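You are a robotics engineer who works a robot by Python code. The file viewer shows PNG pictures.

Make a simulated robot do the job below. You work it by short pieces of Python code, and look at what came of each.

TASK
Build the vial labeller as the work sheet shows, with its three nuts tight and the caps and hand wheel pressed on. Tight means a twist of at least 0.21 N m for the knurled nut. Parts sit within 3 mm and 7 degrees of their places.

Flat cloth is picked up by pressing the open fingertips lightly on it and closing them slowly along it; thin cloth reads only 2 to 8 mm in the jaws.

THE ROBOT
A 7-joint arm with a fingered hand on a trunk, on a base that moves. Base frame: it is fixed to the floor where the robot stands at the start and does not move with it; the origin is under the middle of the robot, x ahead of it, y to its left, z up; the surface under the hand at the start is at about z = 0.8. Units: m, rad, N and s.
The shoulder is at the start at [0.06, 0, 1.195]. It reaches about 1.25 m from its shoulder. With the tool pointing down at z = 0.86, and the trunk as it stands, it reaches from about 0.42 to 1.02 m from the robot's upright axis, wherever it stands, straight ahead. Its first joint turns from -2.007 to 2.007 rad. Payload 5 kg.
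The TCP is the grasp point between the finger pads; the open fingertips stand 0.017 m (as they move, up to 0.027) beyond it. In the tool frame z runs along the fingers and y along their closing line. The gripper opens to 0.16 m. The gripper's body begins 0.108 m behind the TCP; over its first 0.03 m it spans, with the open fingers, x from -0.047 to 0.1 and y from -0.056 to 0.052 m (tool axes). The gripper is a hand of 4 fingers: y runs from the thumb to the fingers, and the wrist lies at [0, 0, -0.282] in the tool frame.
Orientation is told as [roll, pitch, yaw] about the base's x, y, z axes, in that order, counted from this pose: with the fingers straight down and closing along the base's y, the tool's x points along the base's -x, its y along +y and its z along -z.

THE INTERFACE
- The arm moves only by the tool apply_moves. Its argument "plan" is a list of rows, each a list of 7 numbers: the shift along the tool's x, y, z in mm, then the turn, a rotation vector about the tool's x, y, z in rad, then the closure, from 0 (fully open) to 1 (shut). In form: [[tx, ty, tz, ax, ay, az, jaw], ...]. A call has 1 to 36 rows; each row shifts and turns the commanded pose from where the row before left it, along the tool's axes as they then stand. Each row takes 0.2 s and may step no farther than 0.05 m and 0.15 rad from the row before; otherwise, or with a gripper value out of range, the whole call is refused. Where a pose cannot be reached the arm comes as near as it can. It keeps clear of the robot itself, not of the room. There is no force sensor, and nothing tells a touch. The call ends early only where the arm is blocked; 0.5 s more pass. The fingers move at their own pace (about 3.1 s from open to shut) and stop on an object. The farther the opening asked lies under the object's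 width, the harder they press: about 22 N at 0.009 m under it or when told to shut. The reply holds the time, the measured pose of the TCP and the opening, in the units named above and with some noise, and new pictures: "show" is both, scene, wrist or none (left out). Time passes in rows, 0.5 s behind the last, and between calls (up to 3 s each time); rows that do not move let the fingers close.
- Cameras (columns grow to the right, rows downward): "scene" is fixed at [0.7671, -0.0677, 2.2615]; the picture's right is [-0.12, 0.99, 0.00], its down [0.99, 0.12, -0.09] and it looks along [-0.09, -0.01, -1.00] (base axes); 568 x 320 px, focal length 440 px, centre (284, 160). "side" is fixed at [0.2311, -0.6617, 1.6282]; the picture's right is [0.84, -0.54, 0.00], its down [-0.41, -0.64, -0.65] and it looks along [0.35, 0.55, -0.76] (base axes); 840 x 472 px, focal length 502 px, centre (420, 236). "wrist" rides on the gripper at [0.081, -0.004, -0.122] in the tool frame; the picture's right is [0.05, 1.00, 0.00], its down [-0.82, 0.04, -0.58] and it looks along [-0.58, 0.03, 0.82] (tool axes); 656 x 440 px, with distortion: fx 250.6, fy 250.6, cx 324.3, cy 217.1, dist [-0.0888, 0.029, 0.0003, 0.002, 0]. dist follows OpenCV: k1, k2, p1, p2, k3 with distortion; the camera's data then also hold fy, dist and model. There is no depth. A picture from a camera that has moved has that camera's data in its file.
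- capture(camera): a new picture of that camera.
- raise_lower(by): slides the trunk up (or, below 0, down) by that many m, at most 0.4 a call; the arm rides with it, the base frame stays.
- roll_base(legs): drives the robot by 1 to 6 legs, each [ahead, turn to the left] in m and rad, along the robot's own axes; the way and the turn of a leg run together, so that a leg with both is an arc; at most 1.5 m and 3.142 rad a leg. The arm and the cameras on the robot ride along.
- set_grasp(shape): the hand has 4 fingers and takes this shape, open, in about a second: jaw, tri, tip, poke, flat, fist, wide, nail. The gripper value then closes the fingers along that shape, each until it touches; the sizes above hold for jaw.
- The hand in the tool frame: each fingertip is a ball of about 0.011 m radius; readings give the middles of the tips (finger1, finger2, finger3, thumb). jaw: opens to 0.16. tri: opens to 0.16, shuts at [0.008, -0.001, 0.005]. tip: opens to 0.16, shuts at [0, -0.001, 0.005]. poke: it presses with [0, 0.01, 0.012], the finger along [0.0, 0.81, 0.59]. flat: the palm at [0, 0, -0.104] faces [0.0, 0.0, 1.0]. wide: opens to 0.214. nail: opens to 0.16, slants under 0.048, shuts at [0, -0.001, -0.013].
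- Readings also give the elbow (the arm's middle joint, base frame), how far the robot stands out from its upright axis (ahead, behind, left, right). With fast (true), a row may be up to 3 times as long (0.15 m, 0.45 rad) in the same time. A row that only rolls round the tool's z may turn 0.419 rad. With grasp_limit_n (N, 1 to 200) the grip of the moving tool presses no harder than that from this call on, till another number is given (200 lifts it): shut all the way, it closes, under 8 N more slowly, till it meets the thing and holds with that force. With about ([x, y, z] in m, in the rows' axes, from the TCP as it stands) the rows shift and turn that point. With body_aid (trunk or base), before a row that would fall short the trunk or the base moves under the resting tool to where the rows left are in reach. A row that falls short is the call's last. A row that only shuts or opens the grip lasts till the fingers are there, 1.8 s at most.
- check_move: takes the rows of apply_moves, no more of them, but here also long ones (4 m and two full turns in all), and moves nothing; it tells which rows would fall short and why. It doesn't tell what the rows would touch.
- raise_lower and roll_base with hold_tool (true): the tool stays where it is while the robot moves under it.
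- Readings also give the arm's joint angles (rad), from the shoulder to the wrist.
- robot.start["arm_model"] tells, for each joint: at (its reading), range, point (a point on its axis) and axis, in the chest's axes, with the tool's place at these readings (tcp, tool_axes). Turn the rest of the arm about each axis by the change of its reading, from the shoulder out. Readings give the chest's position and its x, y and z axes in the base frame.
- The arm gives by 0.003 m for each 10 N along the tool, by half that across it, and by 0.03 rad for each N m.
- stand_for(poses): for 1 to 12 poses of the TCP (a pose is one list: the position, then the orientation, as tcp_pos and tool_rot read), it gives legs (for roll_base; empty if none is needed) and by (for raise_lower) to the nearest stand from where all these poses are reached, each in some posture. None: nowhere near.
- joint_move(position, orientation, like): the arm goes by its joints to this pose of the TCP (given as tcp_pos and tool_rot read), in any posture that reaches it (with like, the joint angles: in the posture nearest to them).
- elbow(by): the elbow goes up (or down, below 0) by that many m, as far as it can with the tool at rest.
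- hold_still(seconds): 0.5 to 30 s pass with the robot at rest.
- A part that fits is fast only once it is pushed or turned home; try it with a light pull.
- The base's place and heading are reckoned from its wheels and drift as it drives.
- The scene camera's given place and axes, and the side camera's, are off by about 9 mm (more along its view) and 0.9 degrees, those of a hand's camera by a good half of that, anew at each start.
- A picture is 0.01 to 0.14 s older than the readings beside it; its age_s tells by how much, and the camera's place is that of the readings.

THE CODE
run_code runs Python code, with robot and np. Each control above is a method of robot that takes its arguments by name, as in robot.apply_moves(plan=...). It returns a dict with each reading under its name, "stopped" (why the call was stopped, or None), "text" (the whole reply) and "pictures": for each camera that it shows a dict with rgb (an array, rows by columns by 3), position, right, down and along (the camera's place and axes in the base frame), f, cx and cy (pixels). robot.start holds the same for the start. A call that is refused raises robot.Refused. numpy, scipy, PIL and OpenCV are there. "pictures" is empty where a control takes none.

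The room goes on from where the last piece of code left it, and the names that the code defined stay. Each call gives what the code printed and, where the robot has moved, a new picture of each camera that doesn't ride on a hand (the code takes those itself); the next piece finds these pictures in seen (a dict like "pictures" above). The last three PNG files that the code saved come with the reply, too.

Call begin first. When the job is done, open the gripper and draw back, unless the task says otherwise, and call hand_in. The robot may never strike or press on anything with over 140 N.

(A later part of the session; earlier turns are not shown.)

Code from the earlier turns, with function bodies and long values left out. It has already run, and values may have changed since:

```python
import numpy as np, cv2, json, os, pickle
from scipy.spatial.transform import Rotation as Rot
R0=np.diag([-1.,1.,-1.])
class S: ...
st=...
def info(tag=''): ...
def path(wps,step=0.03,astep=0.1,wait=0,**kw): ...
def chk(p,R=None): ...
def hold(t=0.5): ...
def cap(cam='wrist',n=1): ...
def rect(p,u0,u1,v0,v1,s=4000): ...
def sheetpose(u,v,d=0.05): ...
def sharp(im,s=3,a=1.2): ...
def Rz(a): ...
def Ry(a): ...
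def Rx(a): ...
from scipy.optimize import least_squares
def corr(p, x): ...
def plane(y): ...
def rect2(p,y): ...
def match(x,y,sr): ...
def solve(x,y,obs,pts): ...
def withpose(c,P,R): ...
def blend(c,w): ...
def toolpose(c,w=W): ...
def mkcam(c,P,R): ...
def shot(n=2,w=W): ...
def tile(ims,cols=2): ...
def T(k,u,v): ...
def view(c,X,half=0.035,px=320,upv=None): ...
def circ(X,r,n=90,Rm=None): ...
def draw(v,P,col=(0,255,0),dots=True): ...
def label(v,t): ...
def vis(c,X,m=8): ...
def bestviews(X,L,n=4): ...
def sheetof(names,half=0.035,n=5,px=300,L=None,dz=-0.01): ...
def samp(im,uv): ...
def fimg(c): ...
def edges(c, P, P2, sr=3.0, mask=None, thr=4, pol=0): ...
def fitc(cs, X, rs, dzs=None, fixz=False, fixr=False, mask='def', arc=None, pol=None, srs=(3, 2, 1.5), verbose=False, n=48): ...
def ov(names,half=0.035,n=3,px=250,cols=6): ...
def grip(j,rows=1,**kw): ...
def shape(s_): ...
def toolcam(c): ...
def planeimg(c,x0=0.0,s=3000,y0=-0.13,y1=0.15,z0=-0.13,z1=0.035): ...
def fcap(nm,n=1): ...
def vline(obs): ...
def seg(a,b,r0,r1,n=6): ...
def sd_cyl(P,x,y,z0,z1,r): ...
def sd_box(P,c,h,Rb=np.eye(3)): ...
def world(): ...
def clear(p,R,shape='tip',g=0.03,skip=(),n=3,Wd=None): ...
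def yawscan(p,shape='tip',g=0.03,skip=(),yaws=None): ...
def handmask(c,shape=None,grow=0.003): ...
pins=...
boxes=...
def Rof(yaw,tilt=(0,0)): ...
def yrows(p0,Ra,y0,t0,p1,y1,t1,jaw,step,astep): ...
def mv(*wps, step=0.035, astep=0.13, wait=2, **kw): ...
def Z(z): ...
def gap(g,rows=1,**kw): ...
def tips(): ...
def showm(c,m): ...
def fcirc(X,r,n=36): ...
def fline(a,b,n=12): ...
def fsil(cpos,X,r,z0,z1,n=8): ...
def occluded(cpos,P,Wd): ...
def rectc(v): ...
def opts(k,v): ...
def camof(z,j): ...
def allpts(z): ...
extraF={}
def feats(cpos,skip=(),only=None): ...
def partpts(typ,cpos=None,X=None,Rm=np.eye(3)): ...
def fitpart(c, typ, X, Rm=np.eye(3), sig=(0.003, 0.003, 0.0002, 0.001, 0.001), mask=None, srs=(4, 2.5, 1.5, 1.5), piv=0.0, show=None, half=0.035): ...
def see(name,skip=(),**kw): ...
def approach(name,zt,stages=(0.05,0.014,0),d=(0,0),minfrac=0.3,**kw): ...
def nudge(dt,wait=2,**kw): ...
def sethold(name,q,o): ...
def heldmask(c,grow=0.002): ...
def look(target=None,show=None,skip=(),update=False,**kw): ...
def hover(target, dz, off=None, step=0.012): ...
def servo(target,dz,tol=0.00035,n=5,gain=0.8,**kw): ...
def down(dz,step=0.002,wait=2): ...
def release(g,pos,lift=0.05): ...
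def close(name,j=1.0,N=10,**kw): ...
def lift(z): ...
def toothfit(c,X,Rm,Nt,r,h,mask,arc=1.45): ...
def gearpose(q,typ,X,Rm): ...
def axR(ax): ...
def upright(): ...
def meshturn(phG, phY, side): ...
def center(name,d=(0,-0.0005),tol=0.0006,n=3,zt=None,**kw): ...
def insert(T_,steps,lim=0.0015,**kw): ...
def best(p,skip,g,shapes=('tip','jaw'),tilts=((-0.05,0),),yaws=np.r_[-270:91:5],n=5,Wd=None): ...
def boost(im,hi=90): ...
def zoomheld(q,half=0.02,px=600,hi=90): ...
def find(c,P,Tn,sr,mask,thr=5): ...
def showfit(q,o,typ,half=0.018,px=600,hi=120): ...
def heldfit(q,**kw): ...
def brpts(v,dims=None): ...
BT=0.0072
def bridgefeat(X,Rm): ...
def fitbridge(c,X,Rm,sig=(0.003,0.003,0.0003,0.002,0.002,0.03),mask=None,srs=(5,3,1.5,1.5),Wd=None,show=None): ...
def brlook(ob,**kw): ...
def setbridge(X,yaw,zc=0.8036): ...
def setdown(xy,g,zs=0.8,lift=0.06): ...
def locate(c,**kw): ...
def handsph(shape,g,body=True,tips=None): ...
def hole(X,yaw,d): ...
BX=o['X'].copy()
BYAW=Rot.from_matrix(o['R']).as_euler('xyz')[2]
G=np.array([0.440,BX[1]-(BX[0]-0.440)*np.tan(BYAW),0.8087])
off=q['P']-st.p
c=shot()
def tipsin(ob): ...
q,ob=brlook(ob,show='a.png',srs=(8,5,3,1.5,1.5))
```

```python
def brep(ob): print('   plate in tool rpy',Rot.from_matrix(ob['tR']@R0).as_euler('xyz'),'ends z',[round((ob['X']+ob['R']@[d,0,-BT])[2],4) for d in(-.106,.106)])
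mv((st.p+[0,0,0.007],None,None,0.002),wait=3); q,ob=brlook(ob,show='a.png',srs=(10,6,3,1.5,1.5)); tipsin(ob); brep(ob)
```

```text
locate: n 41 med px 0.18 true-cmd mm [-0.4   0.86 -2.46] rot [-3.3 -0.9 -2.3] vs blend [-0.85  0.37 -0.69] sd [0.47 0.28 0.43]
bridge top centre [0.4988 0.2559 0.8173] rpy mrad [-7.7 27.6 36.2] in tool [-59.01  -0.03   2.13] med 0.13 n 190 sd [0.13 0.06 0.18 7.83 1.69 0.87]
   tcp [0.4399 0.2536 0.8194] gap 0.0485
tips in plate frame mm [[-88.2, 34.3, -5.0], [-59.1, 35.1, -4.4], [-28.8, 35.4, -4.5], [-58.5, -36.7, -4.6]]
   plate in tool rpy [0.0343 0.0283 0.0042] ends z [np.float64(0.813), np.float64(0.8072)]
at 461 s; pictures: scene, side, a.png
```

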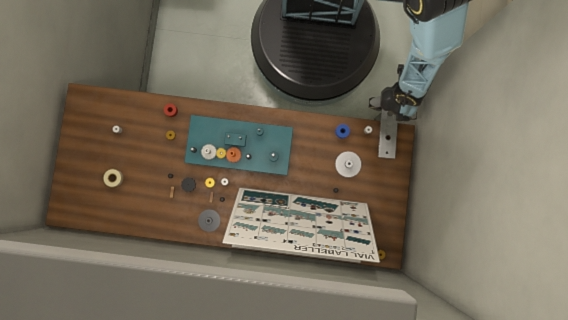

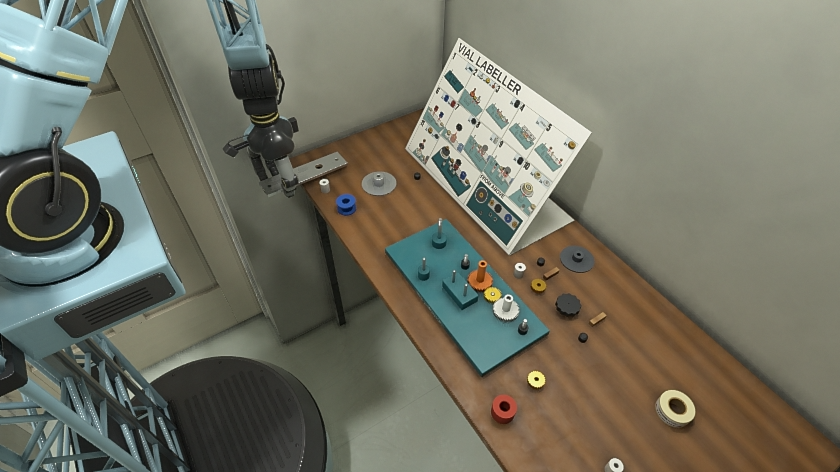

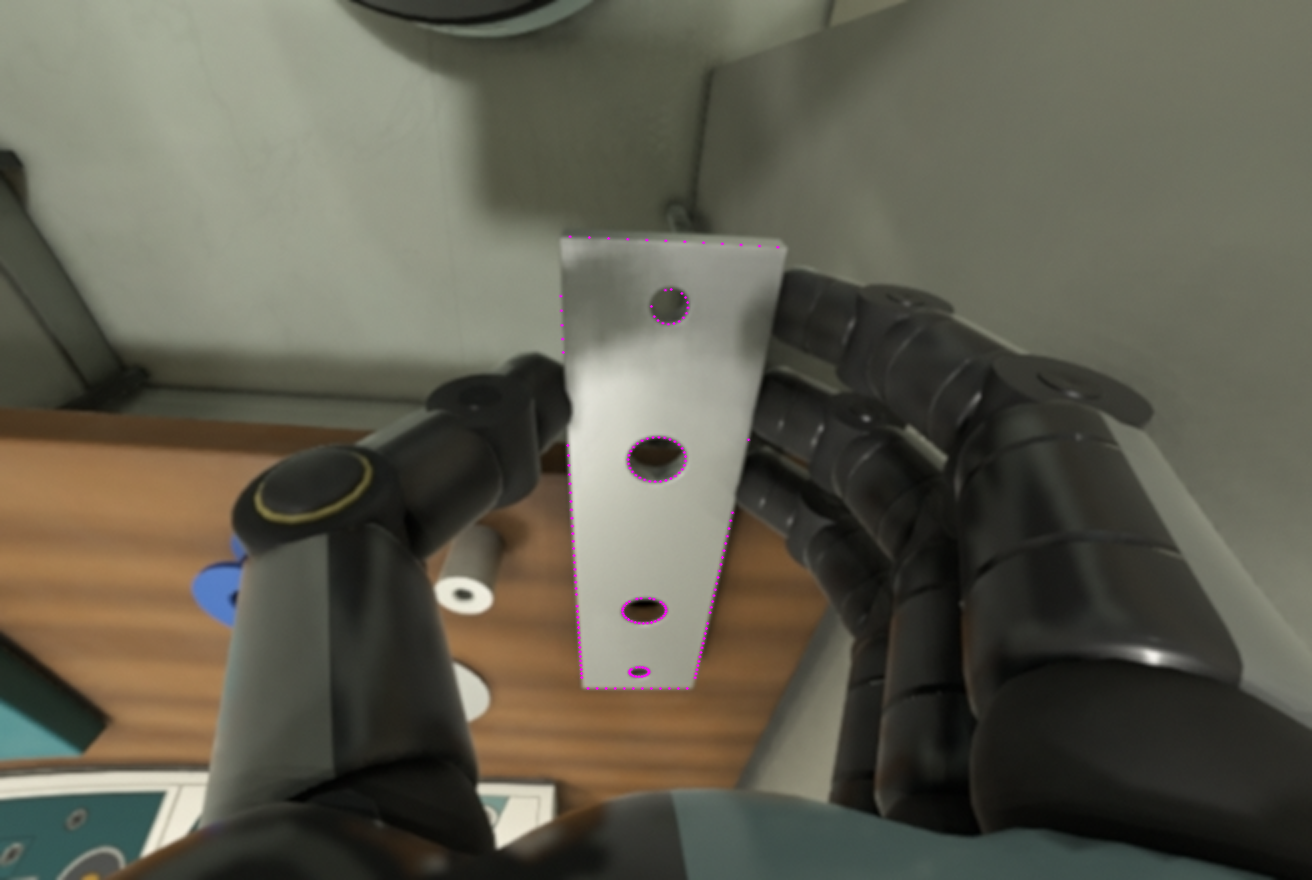

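```python
mv((Z(0.835),None,None,0.005),([0.52,0.25,0.86],None,None,0.012),wait=2); q,ob=brlook(ob); brep(ob)
mv(([0.54,0.22,0.95],None,None,0.02),([0.56,-0.05,0.965],-10,None,0.025),astep=0.08,wait=2); q,ob=brlook(ob); brep(ob); tipsin(ob)
mv(([0.60,-0.30,0.965],-100,None,0.025),astep=0.09,wait=2); q,ob=brlook(ob); brep(ob); print(st.r['elbow'],st.r['joint angles'])
mv(([0.656,-0.338,0.965],-270,None,0.025),astep=0.09,wait=3); q,ob=brlook(ob,show='a.png',lshow='b.png'); brep(ob); tipsin(ob); print(st.r['elbow'],st.r['joint angles'])
```

```text
locate: n 116 med px 0.18 true-cmd mm [ 0.52  0.04 -1.69] rot [-3.2 -2.2 -0.8] vs blend [-0.79  1.16 -0.92] sd [0.22 0.17 0.42]
bridge top centre [0.5796 0.2525 0.8561] rpy mrad [-8.4 26.1 37.9] in tool [-59.09  -0.03   2.33] med 0.12 n 197 sd [0.13 0.06 0.18 7.58 1.68 0.86]
   tcp [0.5205 0.25   0.8583] gap 0.0485
   plate in tool rpy [0.0351 0.0281 0.004 ] ends z [np.float64(0.8517), np.float64(0.8461)]
locate: n 265 med px 0.19 true-cmd mm [-1.52 -0.58 -0.49] rot [-8.2  1.7 -5.2] vs blend [-1.14  0.23 -0.03] sd [0.28 0.27 0.14]
bridge top centre [ 0.6167 -0.0612  0.9627] rpy mrad [ -14.8   23.5 -185.6] in tool [-59.14  -0.07   1.84] med 0.22 n 185 sd [0.15 0.07 0.19 9.56 2.52 0.93]
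   tcp [ 0.5585 -0.0506  0.9645] gap 0.0488
   plate in tool rpy [0.0364 0.0231 0.0064] ends z [np.float64(0.9579), np.float64(0.953)]
tips in plate frame mm [[-88.4, 34.2, -4.8], [-59.4, 35.1, -4.4], [-29.7, 34.7, -4.2], [-58.9, -37.3, -4.6]]
locate: n 306 med px 0.21 true-cmd mm [-2.53 -0.63  0.4 ] rot [ 0.3 -3.6 -5.3] vs blend [-1.03 -0.68  0.36] sd [0.2  0.22 0.28]
bridge top centre [ 0.5867 -0.3591  0.9624] rpy mrad [    8.5    31.2 -1755.1] in tool [-59.51  -0.23   2.93] med 0.17 n 188 sd [0.06 0.14 0.19 2.36 8.04 0.86]
   tcp [ 0.5975 -0.3006  0.9654] gap 0.0488
   plate in tool rpy [0.025  0.0302 0.0055] ends z [np.float64(0.9585), np.float64(0.9519)]
[0.3187, -0.1603, 1.5935] [0.579, 0.562, 0.08, 1.957, -0.056, 0.592, -0.286]
locate: n 240 med px 0.26 true-cmd mm [-2.55 -0.29  0.51] rot [-4.4 -7.1 -4. ] vs blend [-0.19 -0.76 -0.21] sd [0.26 0.3  0.22]
bridge top centre [ 0.6535 -0.2787  0.9601] rpy mrad [ -12.8   71.  1566.1] in tool [-59.64   0.06   5.19] med 0.14 n 188 sd [0.06 0.16 0.2  1.8  8.01 1.  ]
   tcp [ 0.6534 -0.3383  0.9655] gap 0.049
   plate in tool rpy [0.0357 0.0666 0.0022] ends z [np.float64(0.9604), np.float64(0.9454)]
tips in plate frame mm [[-88.7, 34.4, -5.3], [-59.6, 35.2, -3.6], [-30.1, 34.6, -2.2], [-59.6, -37.2, -3.8]]
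[0.4319, -0.0398, 1.5246] [0.042, 0.782, -0.665, 1.728, 0.59, 0.86, 2.178]
at 479 s; pictures: scene, side, b.png, a.png
```

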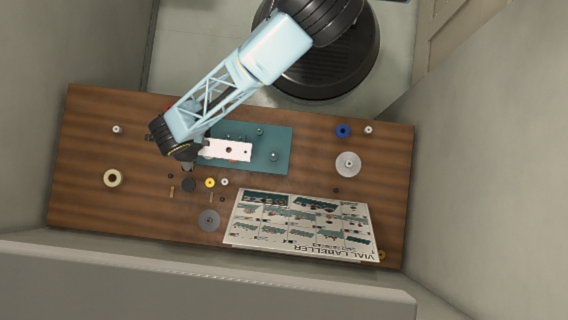

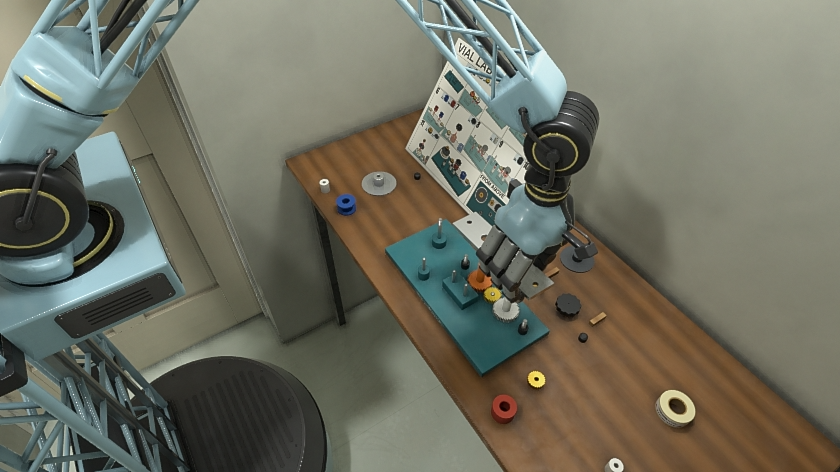

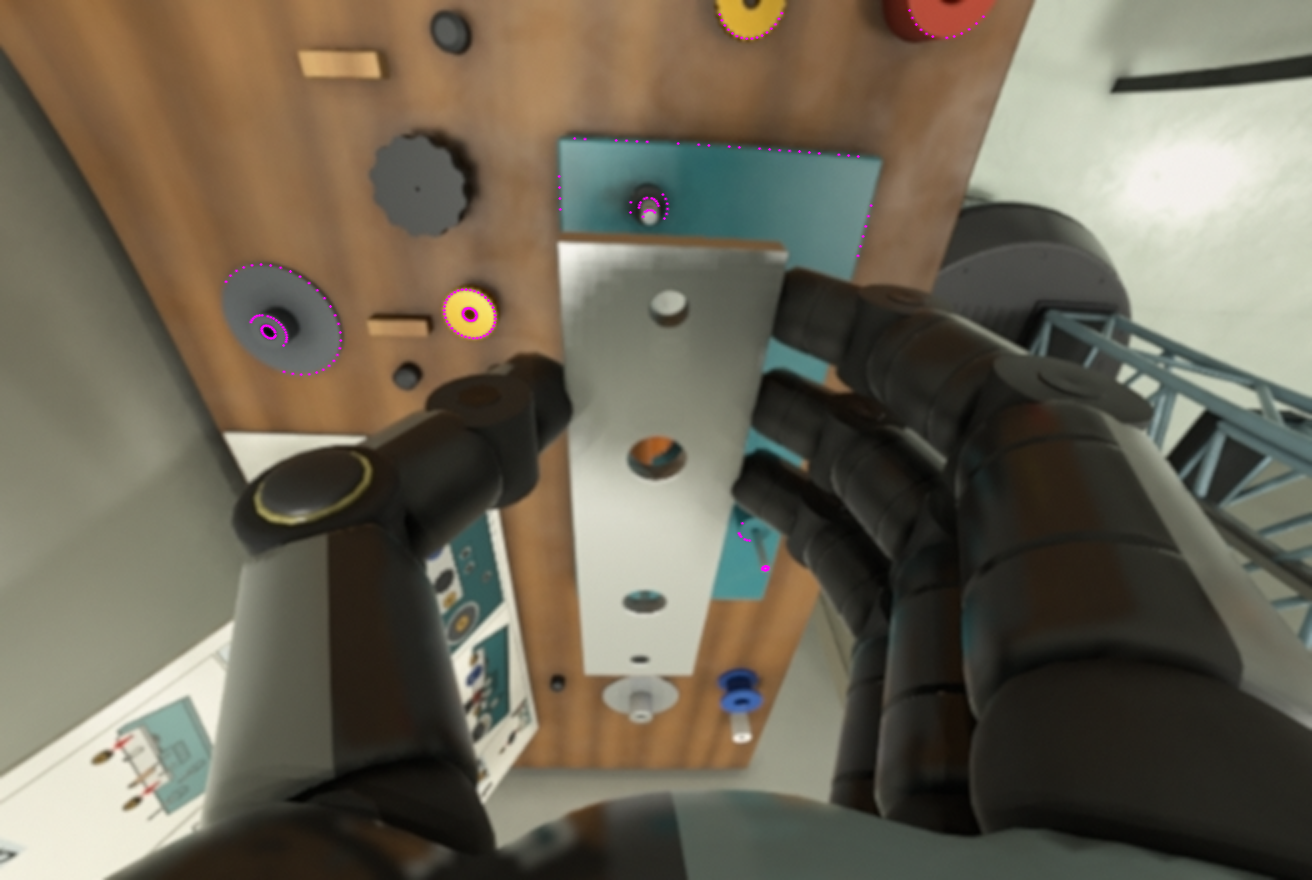

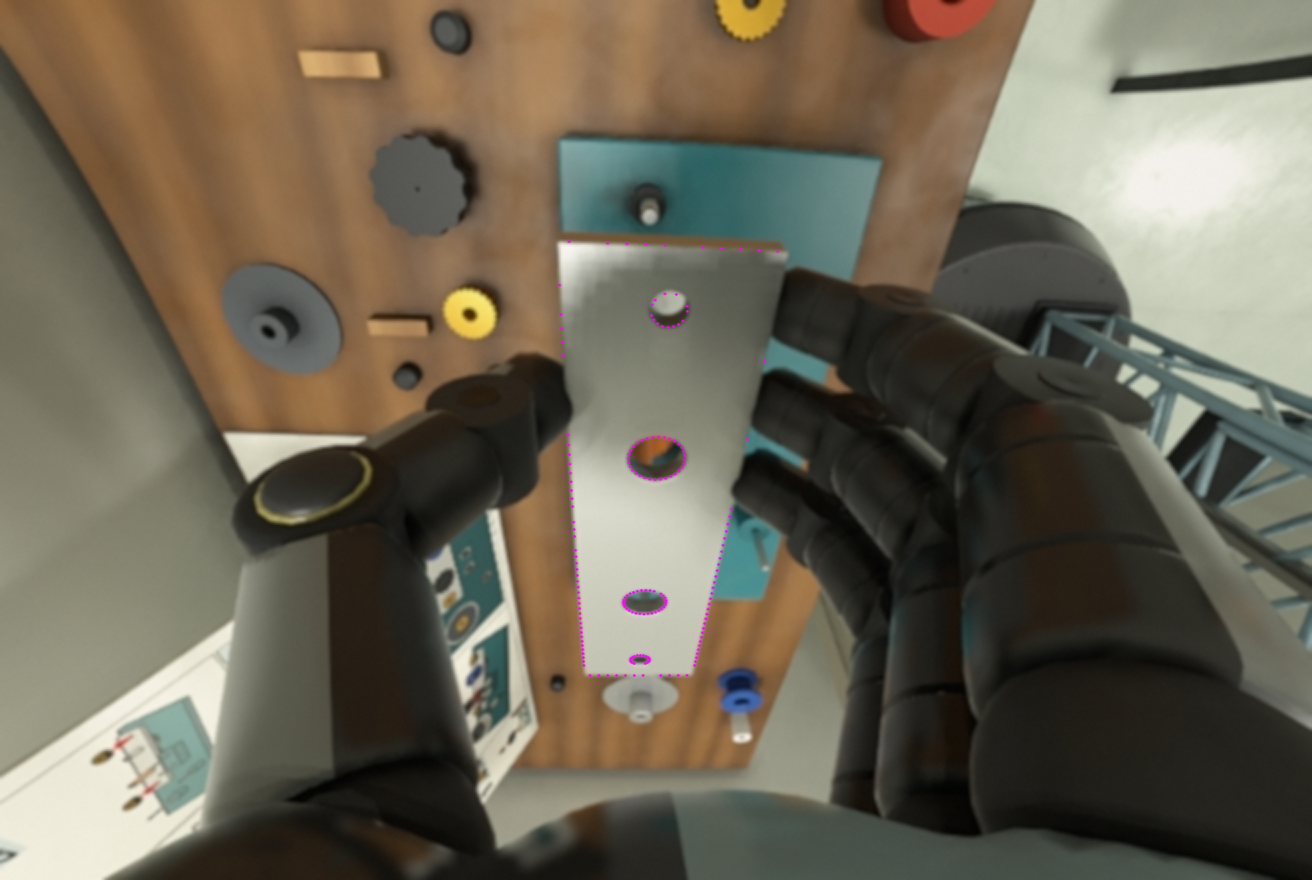

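```python
def decomp(R):
    s_=least_squares(lambda z:Rot.from_matrix(Rof(z[0],z[1:]).T@R).as_rotvec(),np.r_[st.yaw,st.tilt]); return s_.x
def mvR(p,R,step=0.01,wait=3,astep=0.03):
    z=decomp(R); return mv((p,np.degrees(z[0]),z[1:],step),astep=astep,wait=wait)
s1,s2=pins['stud1'][0],pins['stud2'][0]
BYAWT=np.arctan2(s1[1]-s2[1],s1[0]-s2[0]); BC=(s1+s2)/2; print(BC,BYAWT-np.pi/2)
def brerr(ob):
    e=[(ob['X']+ob['R']@[d,0,-BT])-np.r_[BC[:2]+d*np.array([np.cos(BYAWT),np.sin(BYAWT)]),0] for d in(-.09,-.04,.04,.09)]
    print('   holes (stud2,W,O,stud1) dx,dy mm, z:',[(round(a[0]*1e3,2),round(a[1]*1e3,2),round(a[2],4)) for a in np.array(e).tolist()]); return np.array(e)
def brmove(q,ob,zb,gain=1.0,step=0.008):
    Xd=np.r_[BC[:2],zb+BT]; dR=Rot.from_rotvec(gain*Rot.from_matrix(Rz(BYAWT)@ob['R'].T).as_rotvec()*[1,1,1]).as_matrix()
    dX=Xd-ob['X']; dX[:2]*=gain
    Pn=ob['X']+dX+dR@(q['P']-ob['X'])
    mvR(st.p+(Pn-q['P']),dR@st.R,step)
brmove(q,ob,0.90,step=0.012); q,ob=brlook(ob); brep(ob); brerr(ob)
brmove(q,ob,0.885); q,ob=brlook(ob,show='a.png',lshow='b.png'); brep(ob); brerr(ob); tipsin(ob)
```

```text
[ 0.656  -0.2793  0.8537] -0.003397365742474401
locate: n 228 med px 0.21 true-cmd mm [-1.71 -0.99  0.2 ] rot [-2.4 -6.6 -3.1] vs blend [-0.33 -0.44  0.42] sd [0.19 0.18 0.23]
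bridge top centre [ 0.6567 -0.2802  0.9071] rpy mrad [   0.1    2.8 1568.3] in tool [-59.39   0.07   5.1 ] med 0.18 n 194 sd [0.06 0.16 0.18 1.72 8.19 0.83]
   tcp [ 0.6568 -0.3398  0.9081] gap 0.049
   plate in tool rpy [0.0359 0.0714 0.0029] ends z [np.float64(0.9002), np.float64(0.8996)]
   holes (stud2,W,O,stud1) dx,dy mm, z: [(0.83, -0.97, 0.9001), (0.79, -0.97, 0.9), (0.72, -0.97, 0.8998), (0.67, -0.97, 0.8996)]
locate: n 252 med px 0.21 true-cmd mm [-1.83 -1.19  0.54] rot [-6.6 -7.4 -2.4] vs blend [-0.27 -0.98  0.26] sd [0.17 0.15 0.2 ]
bridge top centre [ 0.6558 -0.2796  0.8923] rpy mrad [  -3.5    4.7 1568.9] in tool [-59.29   0.07   5.05] med 0.18 n 186 sd [0.06 0.16 0.19 1.77 8.07 0.87]
   tcp [ 0.6559 -0.3391  0.8934] gap 0.049
   plate in tool rpy [0.0386 0.0719 0.0021] ends z [np.float64(0.8856), np.float64(0.8846)]
   holes (stud2,W,O,stud1) dx,dy mm, z: [(0.0, -0.34, 0.8855), (-0.07, -0.34, 0.8853), (-0.19, -0.34, 0.8849), (-0.27, -0.34, 0.8847)]
tips in plate frame mm [[-88.3, 34.5, -5.8], [-59.2, 35.2, -4.0], [-29.7, 34.6, -2.4], [-59.3, -37.2, -4.3]]
at 482 s; pictures: scene, side, b.png, a.png
```

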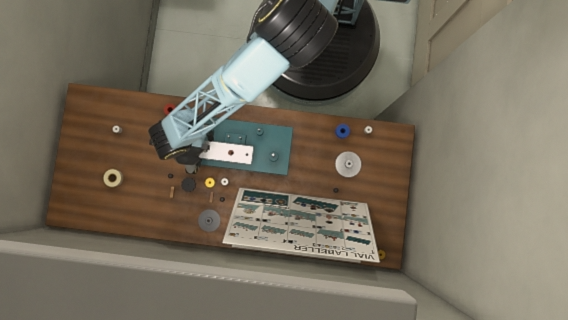

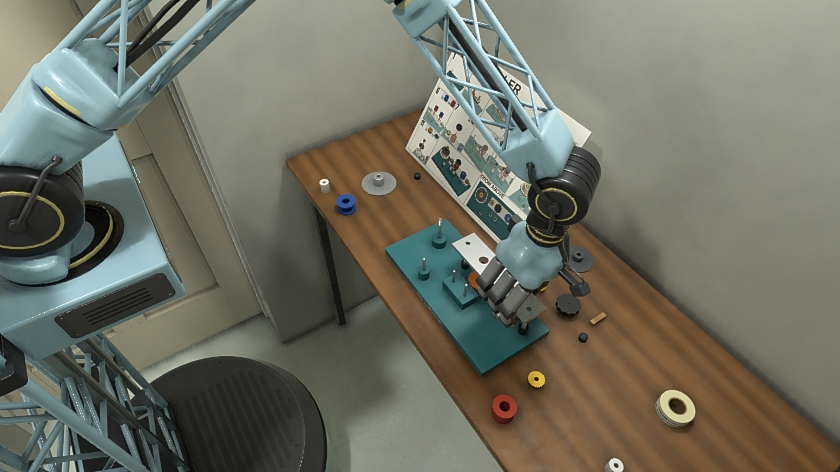

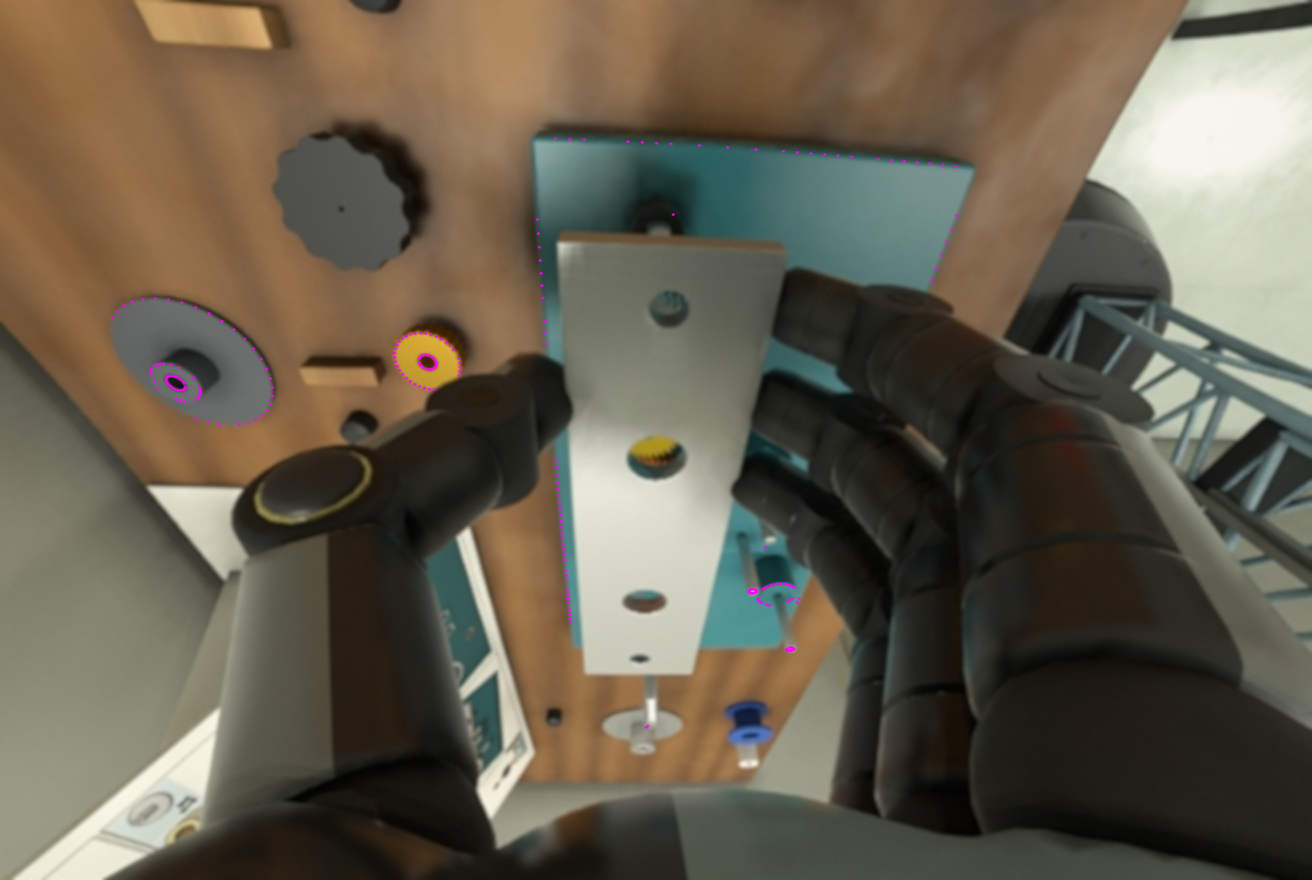

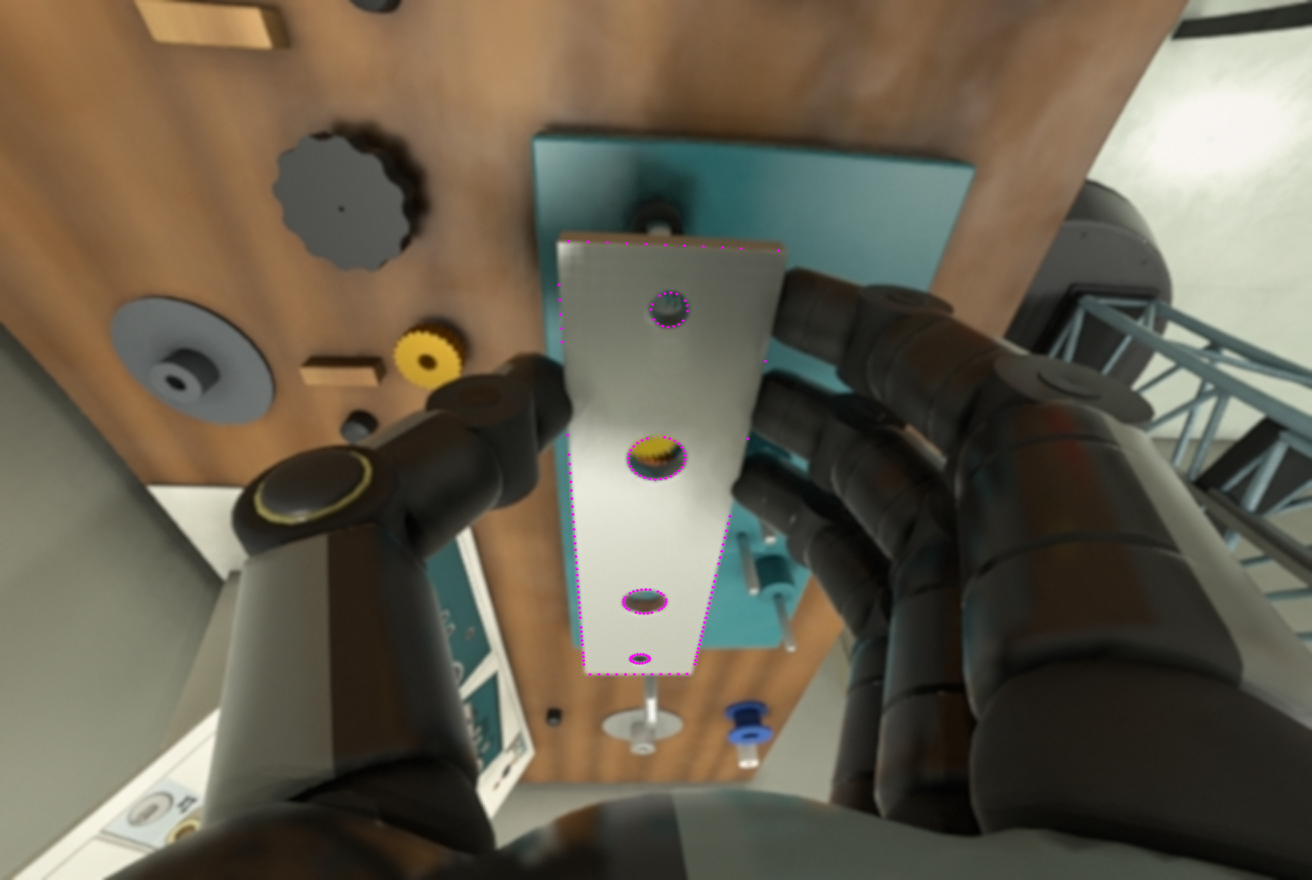

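```python
import inspect
q,ob=brlook(ob); brep(ob); brerr(ob); tipsin(ob); info()
```

```text
locate: n 260 med px 0.21 true-cmd mm [-1.84 -1.21  0.6 ] rot [-6.7 -7.2 -2.2] vs blend [-0.28 -1.    0.32] sd [0.17 0.15 0.2 ]
bridge top centre [ 0.6558 -0.2796  0.8924] rpy mrad [  -3.4    4.5 1569.1] in tool [-59.29   0.06   5.07] med 0.18 n 193 sd [0.06 0.15 0.18 1.72 7.82 0.85]
   tcp [ 0.6559 -0.3391  0.8934] gap 0.049
   plate in tool rpy [0.0386 0.0717 0.002 ] ends z [np.float64(0.8856), np.float64(0.8847)]
   holes (stud2,W,O,stud1) dx,dy mm, z: [(0.01, -0.36, 0.8856), (-0.08, -0.36, 0.8853), (-0.21, -0.36, 0.885), (-0.3, -0.36, 0.8848)]
tips in plate frame mm [[-88.3, 34.5, -5.7], [-59.2, 35.2, -3.9], [-29.7, 34.6, -2.3], [-59.3, -37.1, -4.3]]
 t=481.9 pos [ 0.6561 -0.3377  0.8931] rpy [ 0.034 -0.069  1.568] err mm [-1.7  0.2  0.3] rot err [-0.005 -0.008 -0.003] gap 0.049
at 482 s; pictures: none, as the robot has not moved
```

```python
brmove(q,ob,0.8825,gain=0.9,step=0.002)
q,ob=brlook(ob); brep(ob); e=brerr(ob)
```

```text
locate: n 259 med px 0.20 true-cmd mm [-1.81 -0.34 -0.11] rot [-8.2 -0.7 -1.1] vs blend [-0.93 -0.96  0.12] sd [0.16 0.15 0.19]
bridge top centre [ 0.6559 -0.2784  0.8888] rpy mrad [   4.6    1.7 1568.6] in tool [-59.31   0.08   5.14] med 0.18 n 192 sd [0.06 0.15 0.18 1.74 7.97 0.84]
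   tcp [ 0.656  -0.3379  0.8898] gap 0.049
   plate in tool rpy [0.0401 0.0714 0.0021] ends z [np.float64(0.8818), np.float64(0.8814)]
   holes (stud2,W,O,stud1) dx,dy mm, z: [(0.01, 0.85, 0.8818), (-0.05, 0.85, 0.8817), (-0.15, 0.85, 0.8816), (-0.21, 0.85, 0.8815)]
at 483 s; pictures: scene, side
```

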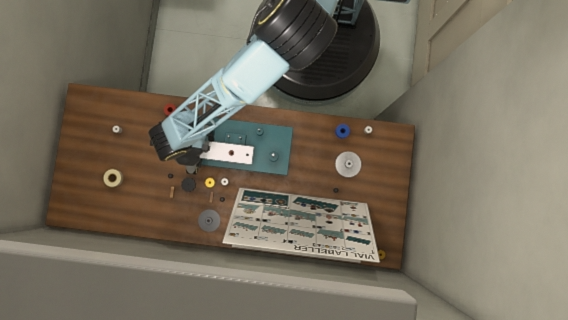

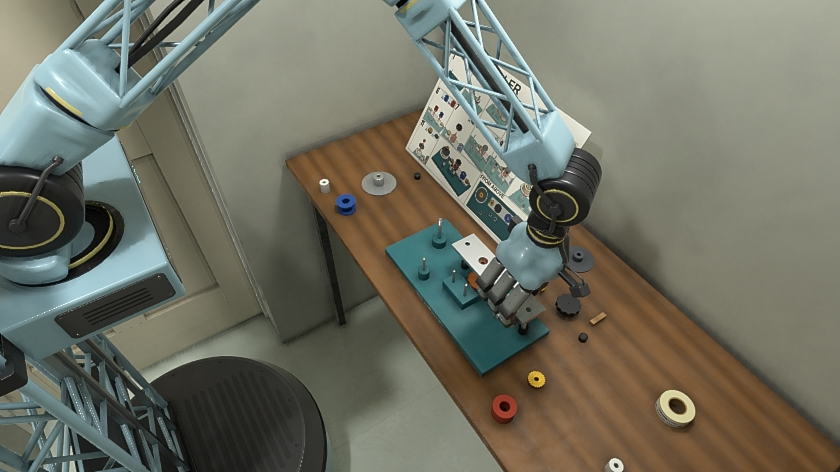

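```python
def brservo(zb,tol=0.00045,n=6,gain=0.7):
    global q,ob
    for i in range(n):
        e=np.array([(ob['X']+ob['R']@[d,0,-BT])-np.r_[BC[:2]+d*np.array([np.cos(BYAWT),np.sin(BYAWT)]),0] for d in(-.09,-.04,.04,.09)])
        if np.abs(e[:,:2]).max()<tol and abs(e[:,2].mean()-zb)<0.0008: return True
        brmove(q,ob,zb,gain=gain,step=0.002)
        q,ob=brlook(ob); brep(ob); brerr(ob)
    return False
print(brservo(0.8815))
```

```text
locate: n 255 med px 0.22 true-cmd mm [-2.38 -0.36  0.46] rot [-2.9 -5.9 -0.4] vs blend [-1.09 -1.45  0.67] sd [0.16 0.15 0.2 ]
bridge top centre [ 0.6553 -0.279   0.8896] rpy mrad [  -2.7   -4.9 1568.7] in tool [-59.3    0.08   5.14] med 0.17 n 188 sd [0.06 0.16 0.19 1.78 7.83 0.88]
   tcp [ 0.6554 -0.3386  0.8902] gap 0.049
   plate in tool rpy [0.0391 0.0714 0.002 ] ends z [np.float64(0.8819), np.float64(0.8829)]
   holes (stud2,W,O,stud1) dx,dy mm, z: [(-0.51, 0.28, 0.882), (-0.57, 0.28, 0.8822), (-0.67, 0.28, 0.8826), (-0.73, 0.28, 0.8828)]
locate: n 261 med px 0.20 true-cmd mm [-2.01 -0.28  0.08] rot [-4.  -6.3  0.9] vs blend [-0.57 -0.19 -0.28] sd [0.16 0.14 0.18]
bridge top centre [ 0.6561 -0.2791  0.8883] rpy mrad [  -1.9    0.1 1569.2] in tool [-59.29   0.08   5.13] med 0.18 n 192 sd [0.06 0.15 0.18 1.73 7.93 0.83]
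   tcp [ 0.6562 -0.3386  0.8891] gap 0.049
   plate in tool rpy [0.0398 0.0718 0.0018] ends z [np.float64(0.8811), np.float64(0.8811)]
   holes (stud2,W,O,stud1) dx,dy mm, z: [(0.28, 0.14, 0.8811), (0.19, 0.14, 0.8811), (0.04, 0.14, 0.8811), (-0.05, 0.14, 0.8811)]
True
at 485 s; pictures: scene, side
```

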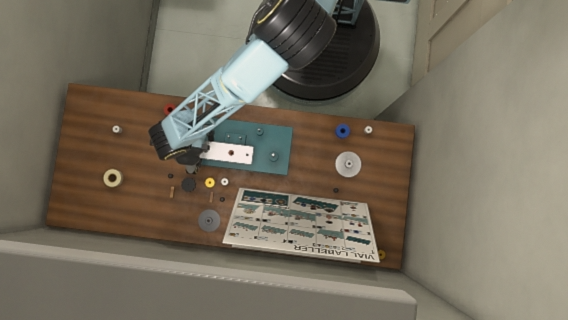

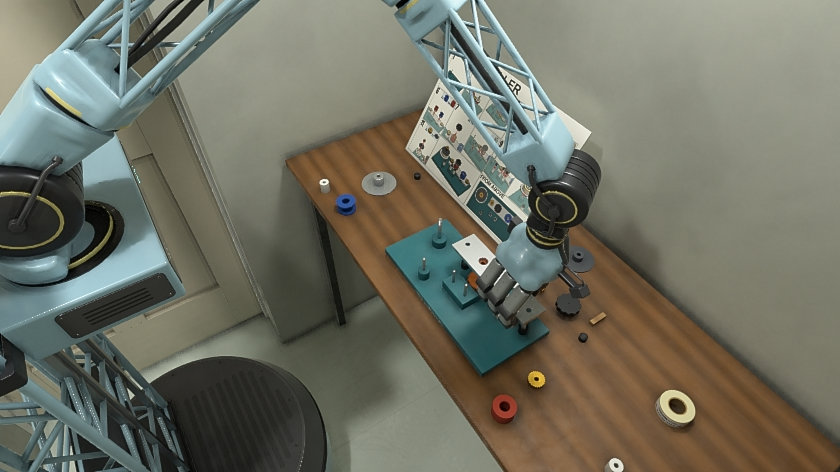

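```python
down(0.005,step=0.0025); q,ob=brlook(ob); brep(ob); e=brerr(ob)
```

```text
locate: n 267 med px 0.23 true-cmd mm [-2.49 -0.63 -0.15] rot [-4.  -6.6  1.2] vs blend [-0.61 -0.67 -0.08] sd [0.16 0.14 0.18]
bridge top centre [ 0.6556 -0.2795  0.883 ] rpy mrad [  -3.6    0.6 1569.2] in tool [-59.3    0.09   5.17] med 0.19 n 186 sd [0.06 0.16 0.19 1.84 8.16 0.84]
   tcp [ 0.6557 -0.339   0.8839] gap 0.049
   plate in tool rpy [0.0412 0.0723 0.0022] ends z [np.float64(0.8759), np.float64(0.8757)]
   holes (stud2,W,O,stud1) dx,dy mm, z: [(-0.22, -0.21, 0.8759), (-0.31, -0.21, 0.8758), (-0.45, -0.21, 0.8758), (-0.54, -0.21, 0.8757)]
at 486 s; pictures: scene, side
```

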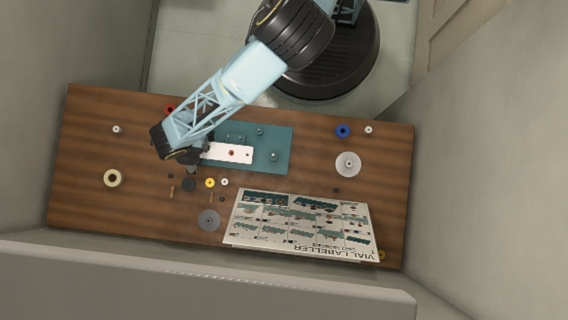

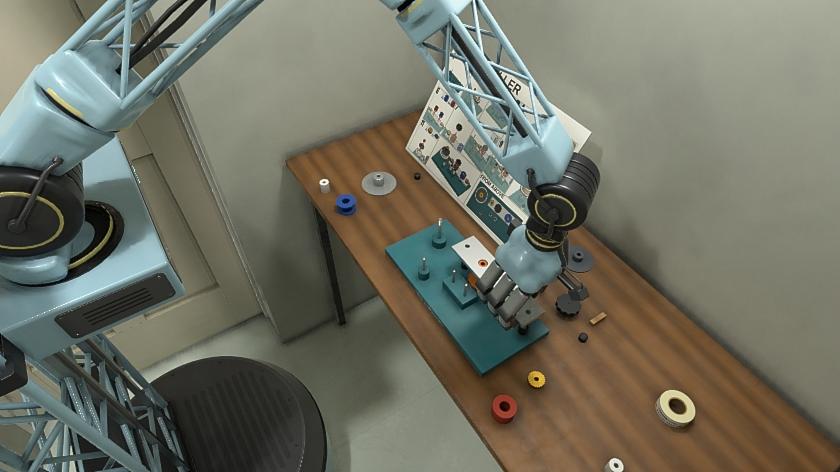

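```python
down(0.005,step=0.0025); q,ob=brlook(ob); brep(ob); e=brerr(ob)
print(brservo(0.8655))
```

```text
locate: n 257 med px 0.22 true-cmd mm [-2.26 -0.29 -0.18] rot [-4.7 -6.6 -0.5] vs blend [-0.98 -0.55 -0.44] sd [0.15 0.14 0.17]
bridge top centre [ 0.6559 -0.2791  0.8779] rpy mrad [  -2.3   -0.1 1567.5] in tool [-59.36   0.06   5.24] med 0.20 n 182 sd [0.06 0.16 0.19 1.8  7.95 0.88]
   tcp [ 0.6559 -0.3387  0.8789] gap 0.049
   plate in tool rpy [0.0398 0.071  0.0021] ends z [np.float64(0.8707), np.float64(0.8707)]
   holes (stud2,W,O,stud1) dx,dy mm, z: [(-0.03, 0.2, 0.8707), (-0.03, 0.2, 0.8707), (-0.04, 0.2, 0.8707), (-0.05, 0.2, 0.8707)]
locate: n 265 med px 0.20 true-cmd mm [-1.63 -0.92  0.37] rot [-3.1 -8.9  1.4] vs blend [-0.36 -0.56  0.44] sd [0.14 0.12 0.16]
bridge top centre [ 0.6565 -0.2799  0.8735] rpy mrad [  -7.5   -0.4 1569.4] in tool [-59.3    0.1    5.09] med 0.19 n 188 sd [0.06 0.16 0.19 1.78 8.02 0.83]
   tcp [ 0.6566 -0.3394  0.8743] gap 0.049
   plate in tool rpy [0.0444 0.0721 0.0021] ends z [np.float64(0.8662), np.float64(0.8663)]
   holes (stud2,W,O,stud1) dx,dy mm, z: [(0.71, -0.64, 0.8662), (0.61, -0.64, 0.8663), (0.46, -0.64, 0.8663), (0.36, -0.64, 0.8663)]
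locate: n 247 med px 0.20 true-cmd mm [-1.65 -1.59 -0.01] rot [-6.8 -5.6 -5.8] vs blend [-0.18 -0.72  0.09] sd [0.15 0.11 0.18]
bridge top centre [ 0.6565 -0.2801  0.8721] rpy mrad [   1.1    3.2 1560.7] in tool [-59.31   0.1    5.09] med 0.19 n 185 sd [0.06 0.15 0.19 1.81 8.01 0.82]
   tcp [ 0.6562 -0.3397  0.8731] gap 0.049
   plate in tool rpy [0.0443 0.0718 0.0021] ends z [np.float64(0.8652), np.float64(0.8646)]
   holes (stud2,W,O,stud1) dx,dy mm, z: [(-0.06, -0.87, 0.8652), (0.28, -0.87, 0.865), (0.81, -0.87, 0.8648), (1.15, -0.88, 0.8646)]
locate: n 251 med px 0.21 true-cmd mm [-1.65 -1.1  -0.34] rot [-4.7 -4.1 -3.3] vs blend [-0.37 -0.86  0.27] sd [0.15 0.14 0.17]
bridge top centre [ 0.6562 -0.2791  0.8729] rpy mrad [   1.9   -8.5 1564. ] in tool [-59.27  -0.07   4.72] med 0.17 n 194 sd [0.06 0.16 0.19 1.75 8.05 0.8 ]
   tcp [ 0.6561 -0.3386  0.8732] gap 0.0487
   plate in tool rpy [0.0445 0.0643 0.0057] ends z [np.float64(0.8648), np.float64(0.8666)]
   holes (stud2,W,O,stud1) dx,dy mm, z: [(-0.12, 0.23, 0.8649), (0.05, 0.23, 0.8653), (0.32, 0.22, 0.866), (0.49, 0.22, 0.8664)]
locate: n 266 med px 0.22 true-cmd mm [-1.49 -0.94  0.59] rot [-4.5 -2.4 -5.3] vs blend [-0.12 -0.37  0.01] sd [0.15 0.13 0.17]
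bridge top centre [ 0.6563 -0.279   0.8736] rpy mrad [   1.7   -4.1 1564.1] in tool [-59.31  -0.08   4.73] med 0.18 n 193 sd [0.06 0.15 0.19 1.79 8.   0.8 ]
   tcp [ 0.6562 -0.3385  0.8744] gap 0.0487
   plate in tool rpy [0.045  0.0629 0.0059] ends z [np.float64(0.866), np.float64(0.8669)]
   holes (stud2,W,O,stud1) dx,dy mm, z: [(0.04, 0.29, 0.8661), (0.2, 0.29, 0.8663), (0.46, 0.29, 0.8666), (0.62, 0.28, 0.8668)]
locate: n 256 med px 0.19 true-cmd mm [-2.25 -1.37  0.39] rot [ 0.3 -1.6 -6.8] vs blend [-0.17 -0.82  0.17] sd [0.15 0.11 0.17]
bridge top centre [ 0.6554 -0.2797  0.8728] rpy mrad [   0.7   -5.4 1565. ] in tool [-59.29  -0.07   4.71] med 0.17 n 196 sd [0.06 0.15 0.18 1.73 7.84 0.78]
   tcp [ 0.6554 -0.3391  0.8734] gap 0.0487
   plate in tool rpy [0.0458 0.0635 0.0058] ends z [np.float64(0.865), np.float64(0.8662)]
   holes (stud2,W,O,stud1) dx,dy mm, z: [(-0.8, -0.34, 0.8651), (-0.68, -0.34, 0.8654), (-0.48, -0.34, 0.8658), (-0.36, -0.34, 0.8661)]
locate: n 261 med px 0.23 true-cmd mm [-2.56 -1.4   0.4 ] rot [-1.5 -0.3 -0.8] vs blend [-0.49 -0.16 -0.12] sd [0.15 0.14 0.17]
bridge top centre [ 0.6552 -0.2795  0.8727] rpy mrad [   1.3    0.5 1572.1] in tool [-59.25  -0.1    4.63] med 0.18 n 192 sd [0.06 0.15 0.19 1.73 7.87 0.81]
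   tcp [ 0.6556 -0.3389  0.8735] gap 0.0487
   plate in tool rpy [0.046  0.0638 0.0065] ends z [np.float64(0.8655), np.float64(0.8654)]
   holes (stud2,W,O,stud1) dx,dy mm, z: [(-0.4, -0.19, 0.8655), (-0.63, -0.19, 0.8655), (-1.01, -0.19, 0.8655), (-1.24, -0.19, 0.8654)]
False
at 492 s; pictures: scene, side
```

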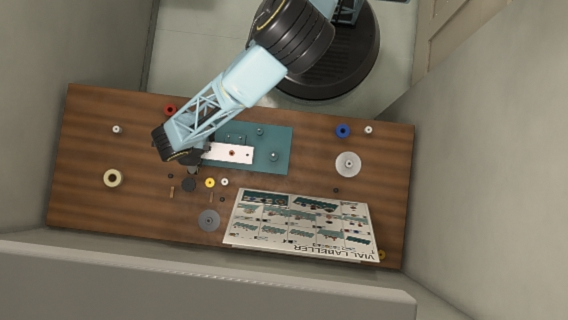

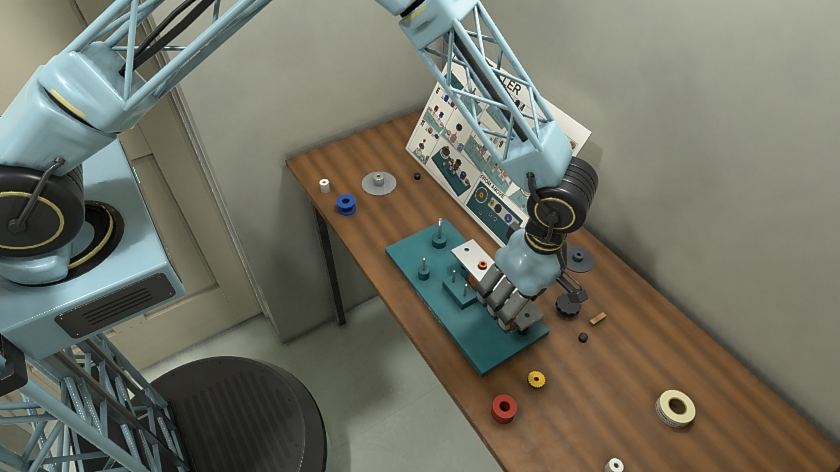

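```python
mv((st.p+[0.0006,0.0002,0],None,None,0.002),wait=2)
q,ob=brlook(ob); brep(ob); e=brerr(ob)
if np.abs(e[1,:2]).max()<0.0006:
    down(0.005,step=0.0025); q,ob=brlook(ob); brep(ob); e=brerr(ob)
```

```text
locate: n 258 med px 0.19 true-cmd mm [-2.52 -1.08  0.32] rot [-5.  -1.  -1.7] vs blend [-0.8  -0.88  0.2 ] sd [0.15 0.13 0.17]
bridge top centre [ 0.6558 -0.2789  0.8724] rpy mrad [  -0.8    4.2 1571.7] in tool [-59.26  -0.07   4.65] med 0.16 n 190 sd [0.06 0.15 0.19 1.75 8.07 0.82]
   tcp [ 0.6562 -0.3384  0.8735] gap 0.0487
   plate in tool rpy [0.0474 0.064  0.006 ] ends z [np.float64(0.8656), np.float64(0.8647)]
   holes (stud2,W,O,stud1) dx,dy mm, z: [(0.25, 0.31, 0.8655), (0.03, 0.31, 0.8653), (-0.31, 0.31, 0.865), (-0.52, 0.31, 0.8648)]
locate: n 236 med px 0.21 true-cmd mm [-1.4  -1.1  -0.45] rot [-5.6 -0.9 -1.4] vs blend [-0.53 -0.7  -0.09] sd [0.14 0.14 0.16]
bridge top centre [ 0.657  -0.2789  0.8665] rpy mrad [   2.6    4.6 1572.1] in tool [-59.29  -0.11   4.74] med 0.18 n 184 sd [0.06 0.15 0.19 1.78 8.19 0.81]
   tcp [ 0.6573 -0.3384  0.8677] gap 0.0487
   plate in tool rpy [0.0441 0.0638 0.0058] ends z [np.float64(0.8598), np.float64(0.8588)]
   holes (stud2,W,O,stud1) dx,dy mm, z: [(1.39, 0.32, 0.8597), (1.16, 0.32, 0.8595), (0.78, 0.32, 0.8591), (0.55, 0.32, 0.8589)]
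at 494 s; pictures: scene, side
```

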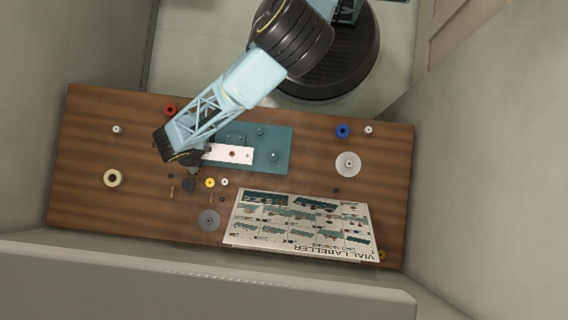

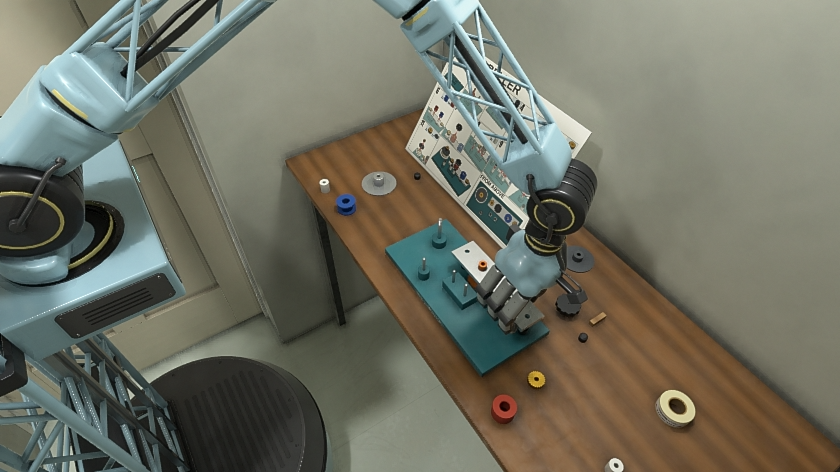

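```python
mv((st.p+[-0.0008,-0.0002,-0.004],None,None,0.002),wait=2)
q,ob=brlook(ob); brep(ob); e=brerr(ob)
for i in range(4):
    d=e[[0,3],:2].mean(0)
    if np.abs(e[[0,3],:2]).max()<0.00055: break
    mv((st.p-np.r_[0.7*d,0],None,None,0.002),wait=2); q,ob=brlook(ob); brep(ob); e=brerr(ob)
```

```text
locate: n 238 med px 0.20 true-cmd mm [-1.93 -0.96  0.03] rot [-5.9 -1.6 -2.5] vs blend [-0.28 -0.19  0.04] sd [0.14 0.12 0.16]
bridge top centre [ 0.6563 -0.2792  0.8634] rpy mrad [  13.1   12.2 1572.3] in tool [-59.09  -0.67   4.29] med 0.22 n 182 sd [0.06 0.17 0.22 2.04 8.9  0.83]
   tcp [ 0.656  -0.3385  0.8642] gap 0.0487
   plate in tool rpy [0.0328 0.0712 0.0048] ends z [np.float64(0.8574), np.float64(0.8549)]
   holes (stud2,W,O,stud1) dx,dy mm, z: [(0.65, -0.01, 0.8572), (0.41, -0.02, 0.8566), (0.01, -0.02, 0.8557), (-0.23, -0.03, 0.8551)]
locate: n 232 med px 0.22 true-cmd mm [-2.17 -1.18  0.05] rot [-6.1 -1.5 -2.1] vs blend [-0.68 -0.41  0.03] sd [0.14 0.12 0.16]
bridge top centre [ 0.6558 -0.2794  0.8632] rpy mrad [   3.8   11.5 1572.8] in tool [-59.13  -0.59   4.4 ] med 0.22 n 182 sd [0.06 0.16 0.21 2.09 9.4  0.83]
   tcp [ 0.6556 -0.3387  0.8642] gap 0.0487
   plate in tool rpy [0.0423 0.0703 0.0047] ends z [np.float64(0.8573), np.float64(0.8548)]
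   holes (stud2,W,O,stud1) dx,dy mm, z: [(0.27, -0.17, 0.8571), (0.0, -0.18, 0.8565), (-0.43, -0.18, 0.8556), (-0.69, -0.19, 0.855)]
locate: n 245 med px 0.22 true-cmd mm [-2.2  -0.82  0.27] rot [-6.3 -0.9 -0.2] vs blend [-0.36 -0.38 -0.13] sd [0.13 0.12 0.16]
bridge top centre [ 0.6558 -0.2789  0.8635] rpy mrad [   4.1   11.5 1574.7] in tool [-59.13  -0.61   4.38] med 0.21 n 177 sd [0.06 0.16 0.2  1.99 9.41 0.81]
   tcp [ 0.6557 -0.3382  0.8644] gap 0.0487
   plate in tool rpy [0.0426 0.0702 0.0048] ends z [np.float64(0.8575), np.float64(0.8551)]
   holes (stud2,W,O,stud1) dx,dy mm, z: [(0.46, 0.32, 0.8573), (0.1, 0.32, 0.8567), (-0.49, 0.31, 0.8558), (-0.85, 0.31, 0.8552)]
locate: n 236 med px 0.22 true-cmd mm [-2.11 -1.19  0.18] rot [-5.5 -1.6 -2.6] vs blend [-0.7  -1.14 -0.38] sd [0.15 0.12 0.16]
bridge top centre [ 0.6562 -0.2794  0.8632] rpy mrad [  15.1    9.8 1572.4] in tool [-59.18  -0.67   4.58] med 0.23 n 180 sd [0.06 0.17 0.22 2.09 8.89 0.84]
   tcp [ 0.6559 -0.3388  0.8643] gap 0.0487
   plate in tool rpy [0.0308 0.0693 0.0046] ends z [np.float64(0.8571), np.float64(0.855)]
   holes (stud2,W,O,stud1) dx,dy mm, z: [(0.59, -0.2, 0.8569), (0.34, -0.2, 0.8564), (-0.05, -0.21, 0.8556), (-0.3, -0.21, 0.8552)]
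locate: n 235 med px 0.22 true-cmd mm [-2.17 -1.27  0.18] rot [-5.5 -1.8 -2.8] vs blend [-0.77 -1.12 -0.35] sd [0.15 0.13 0.16]
bridge top centre [ 0.6561 -0.2795  0.8636] rpy mrad [  10.6   12.7 1571.9] in tool [-59.05  -0.63   4.23] med 0.24 n 180 sd [0.06 0.17 0.21 2.06 9.28 0.83]
   tcp [ 0.6558 -0.3387  0.8643] gap 0.0487
   plate in tool rpy [0.0352 0.0721 0.005 ] ends z [np.float64(0.8577), np.float64(0.855)]
   holes (stud2,W,O,stud1) dx,dy mm, z: [(0.41, -0.3, 0.8575), (0.19, -0.31, 0.8569), (-0.17, -0.31, 0.8559), (-0.4, -0.32, 0.8553)]
at 498 s; pictures: scene, side
```

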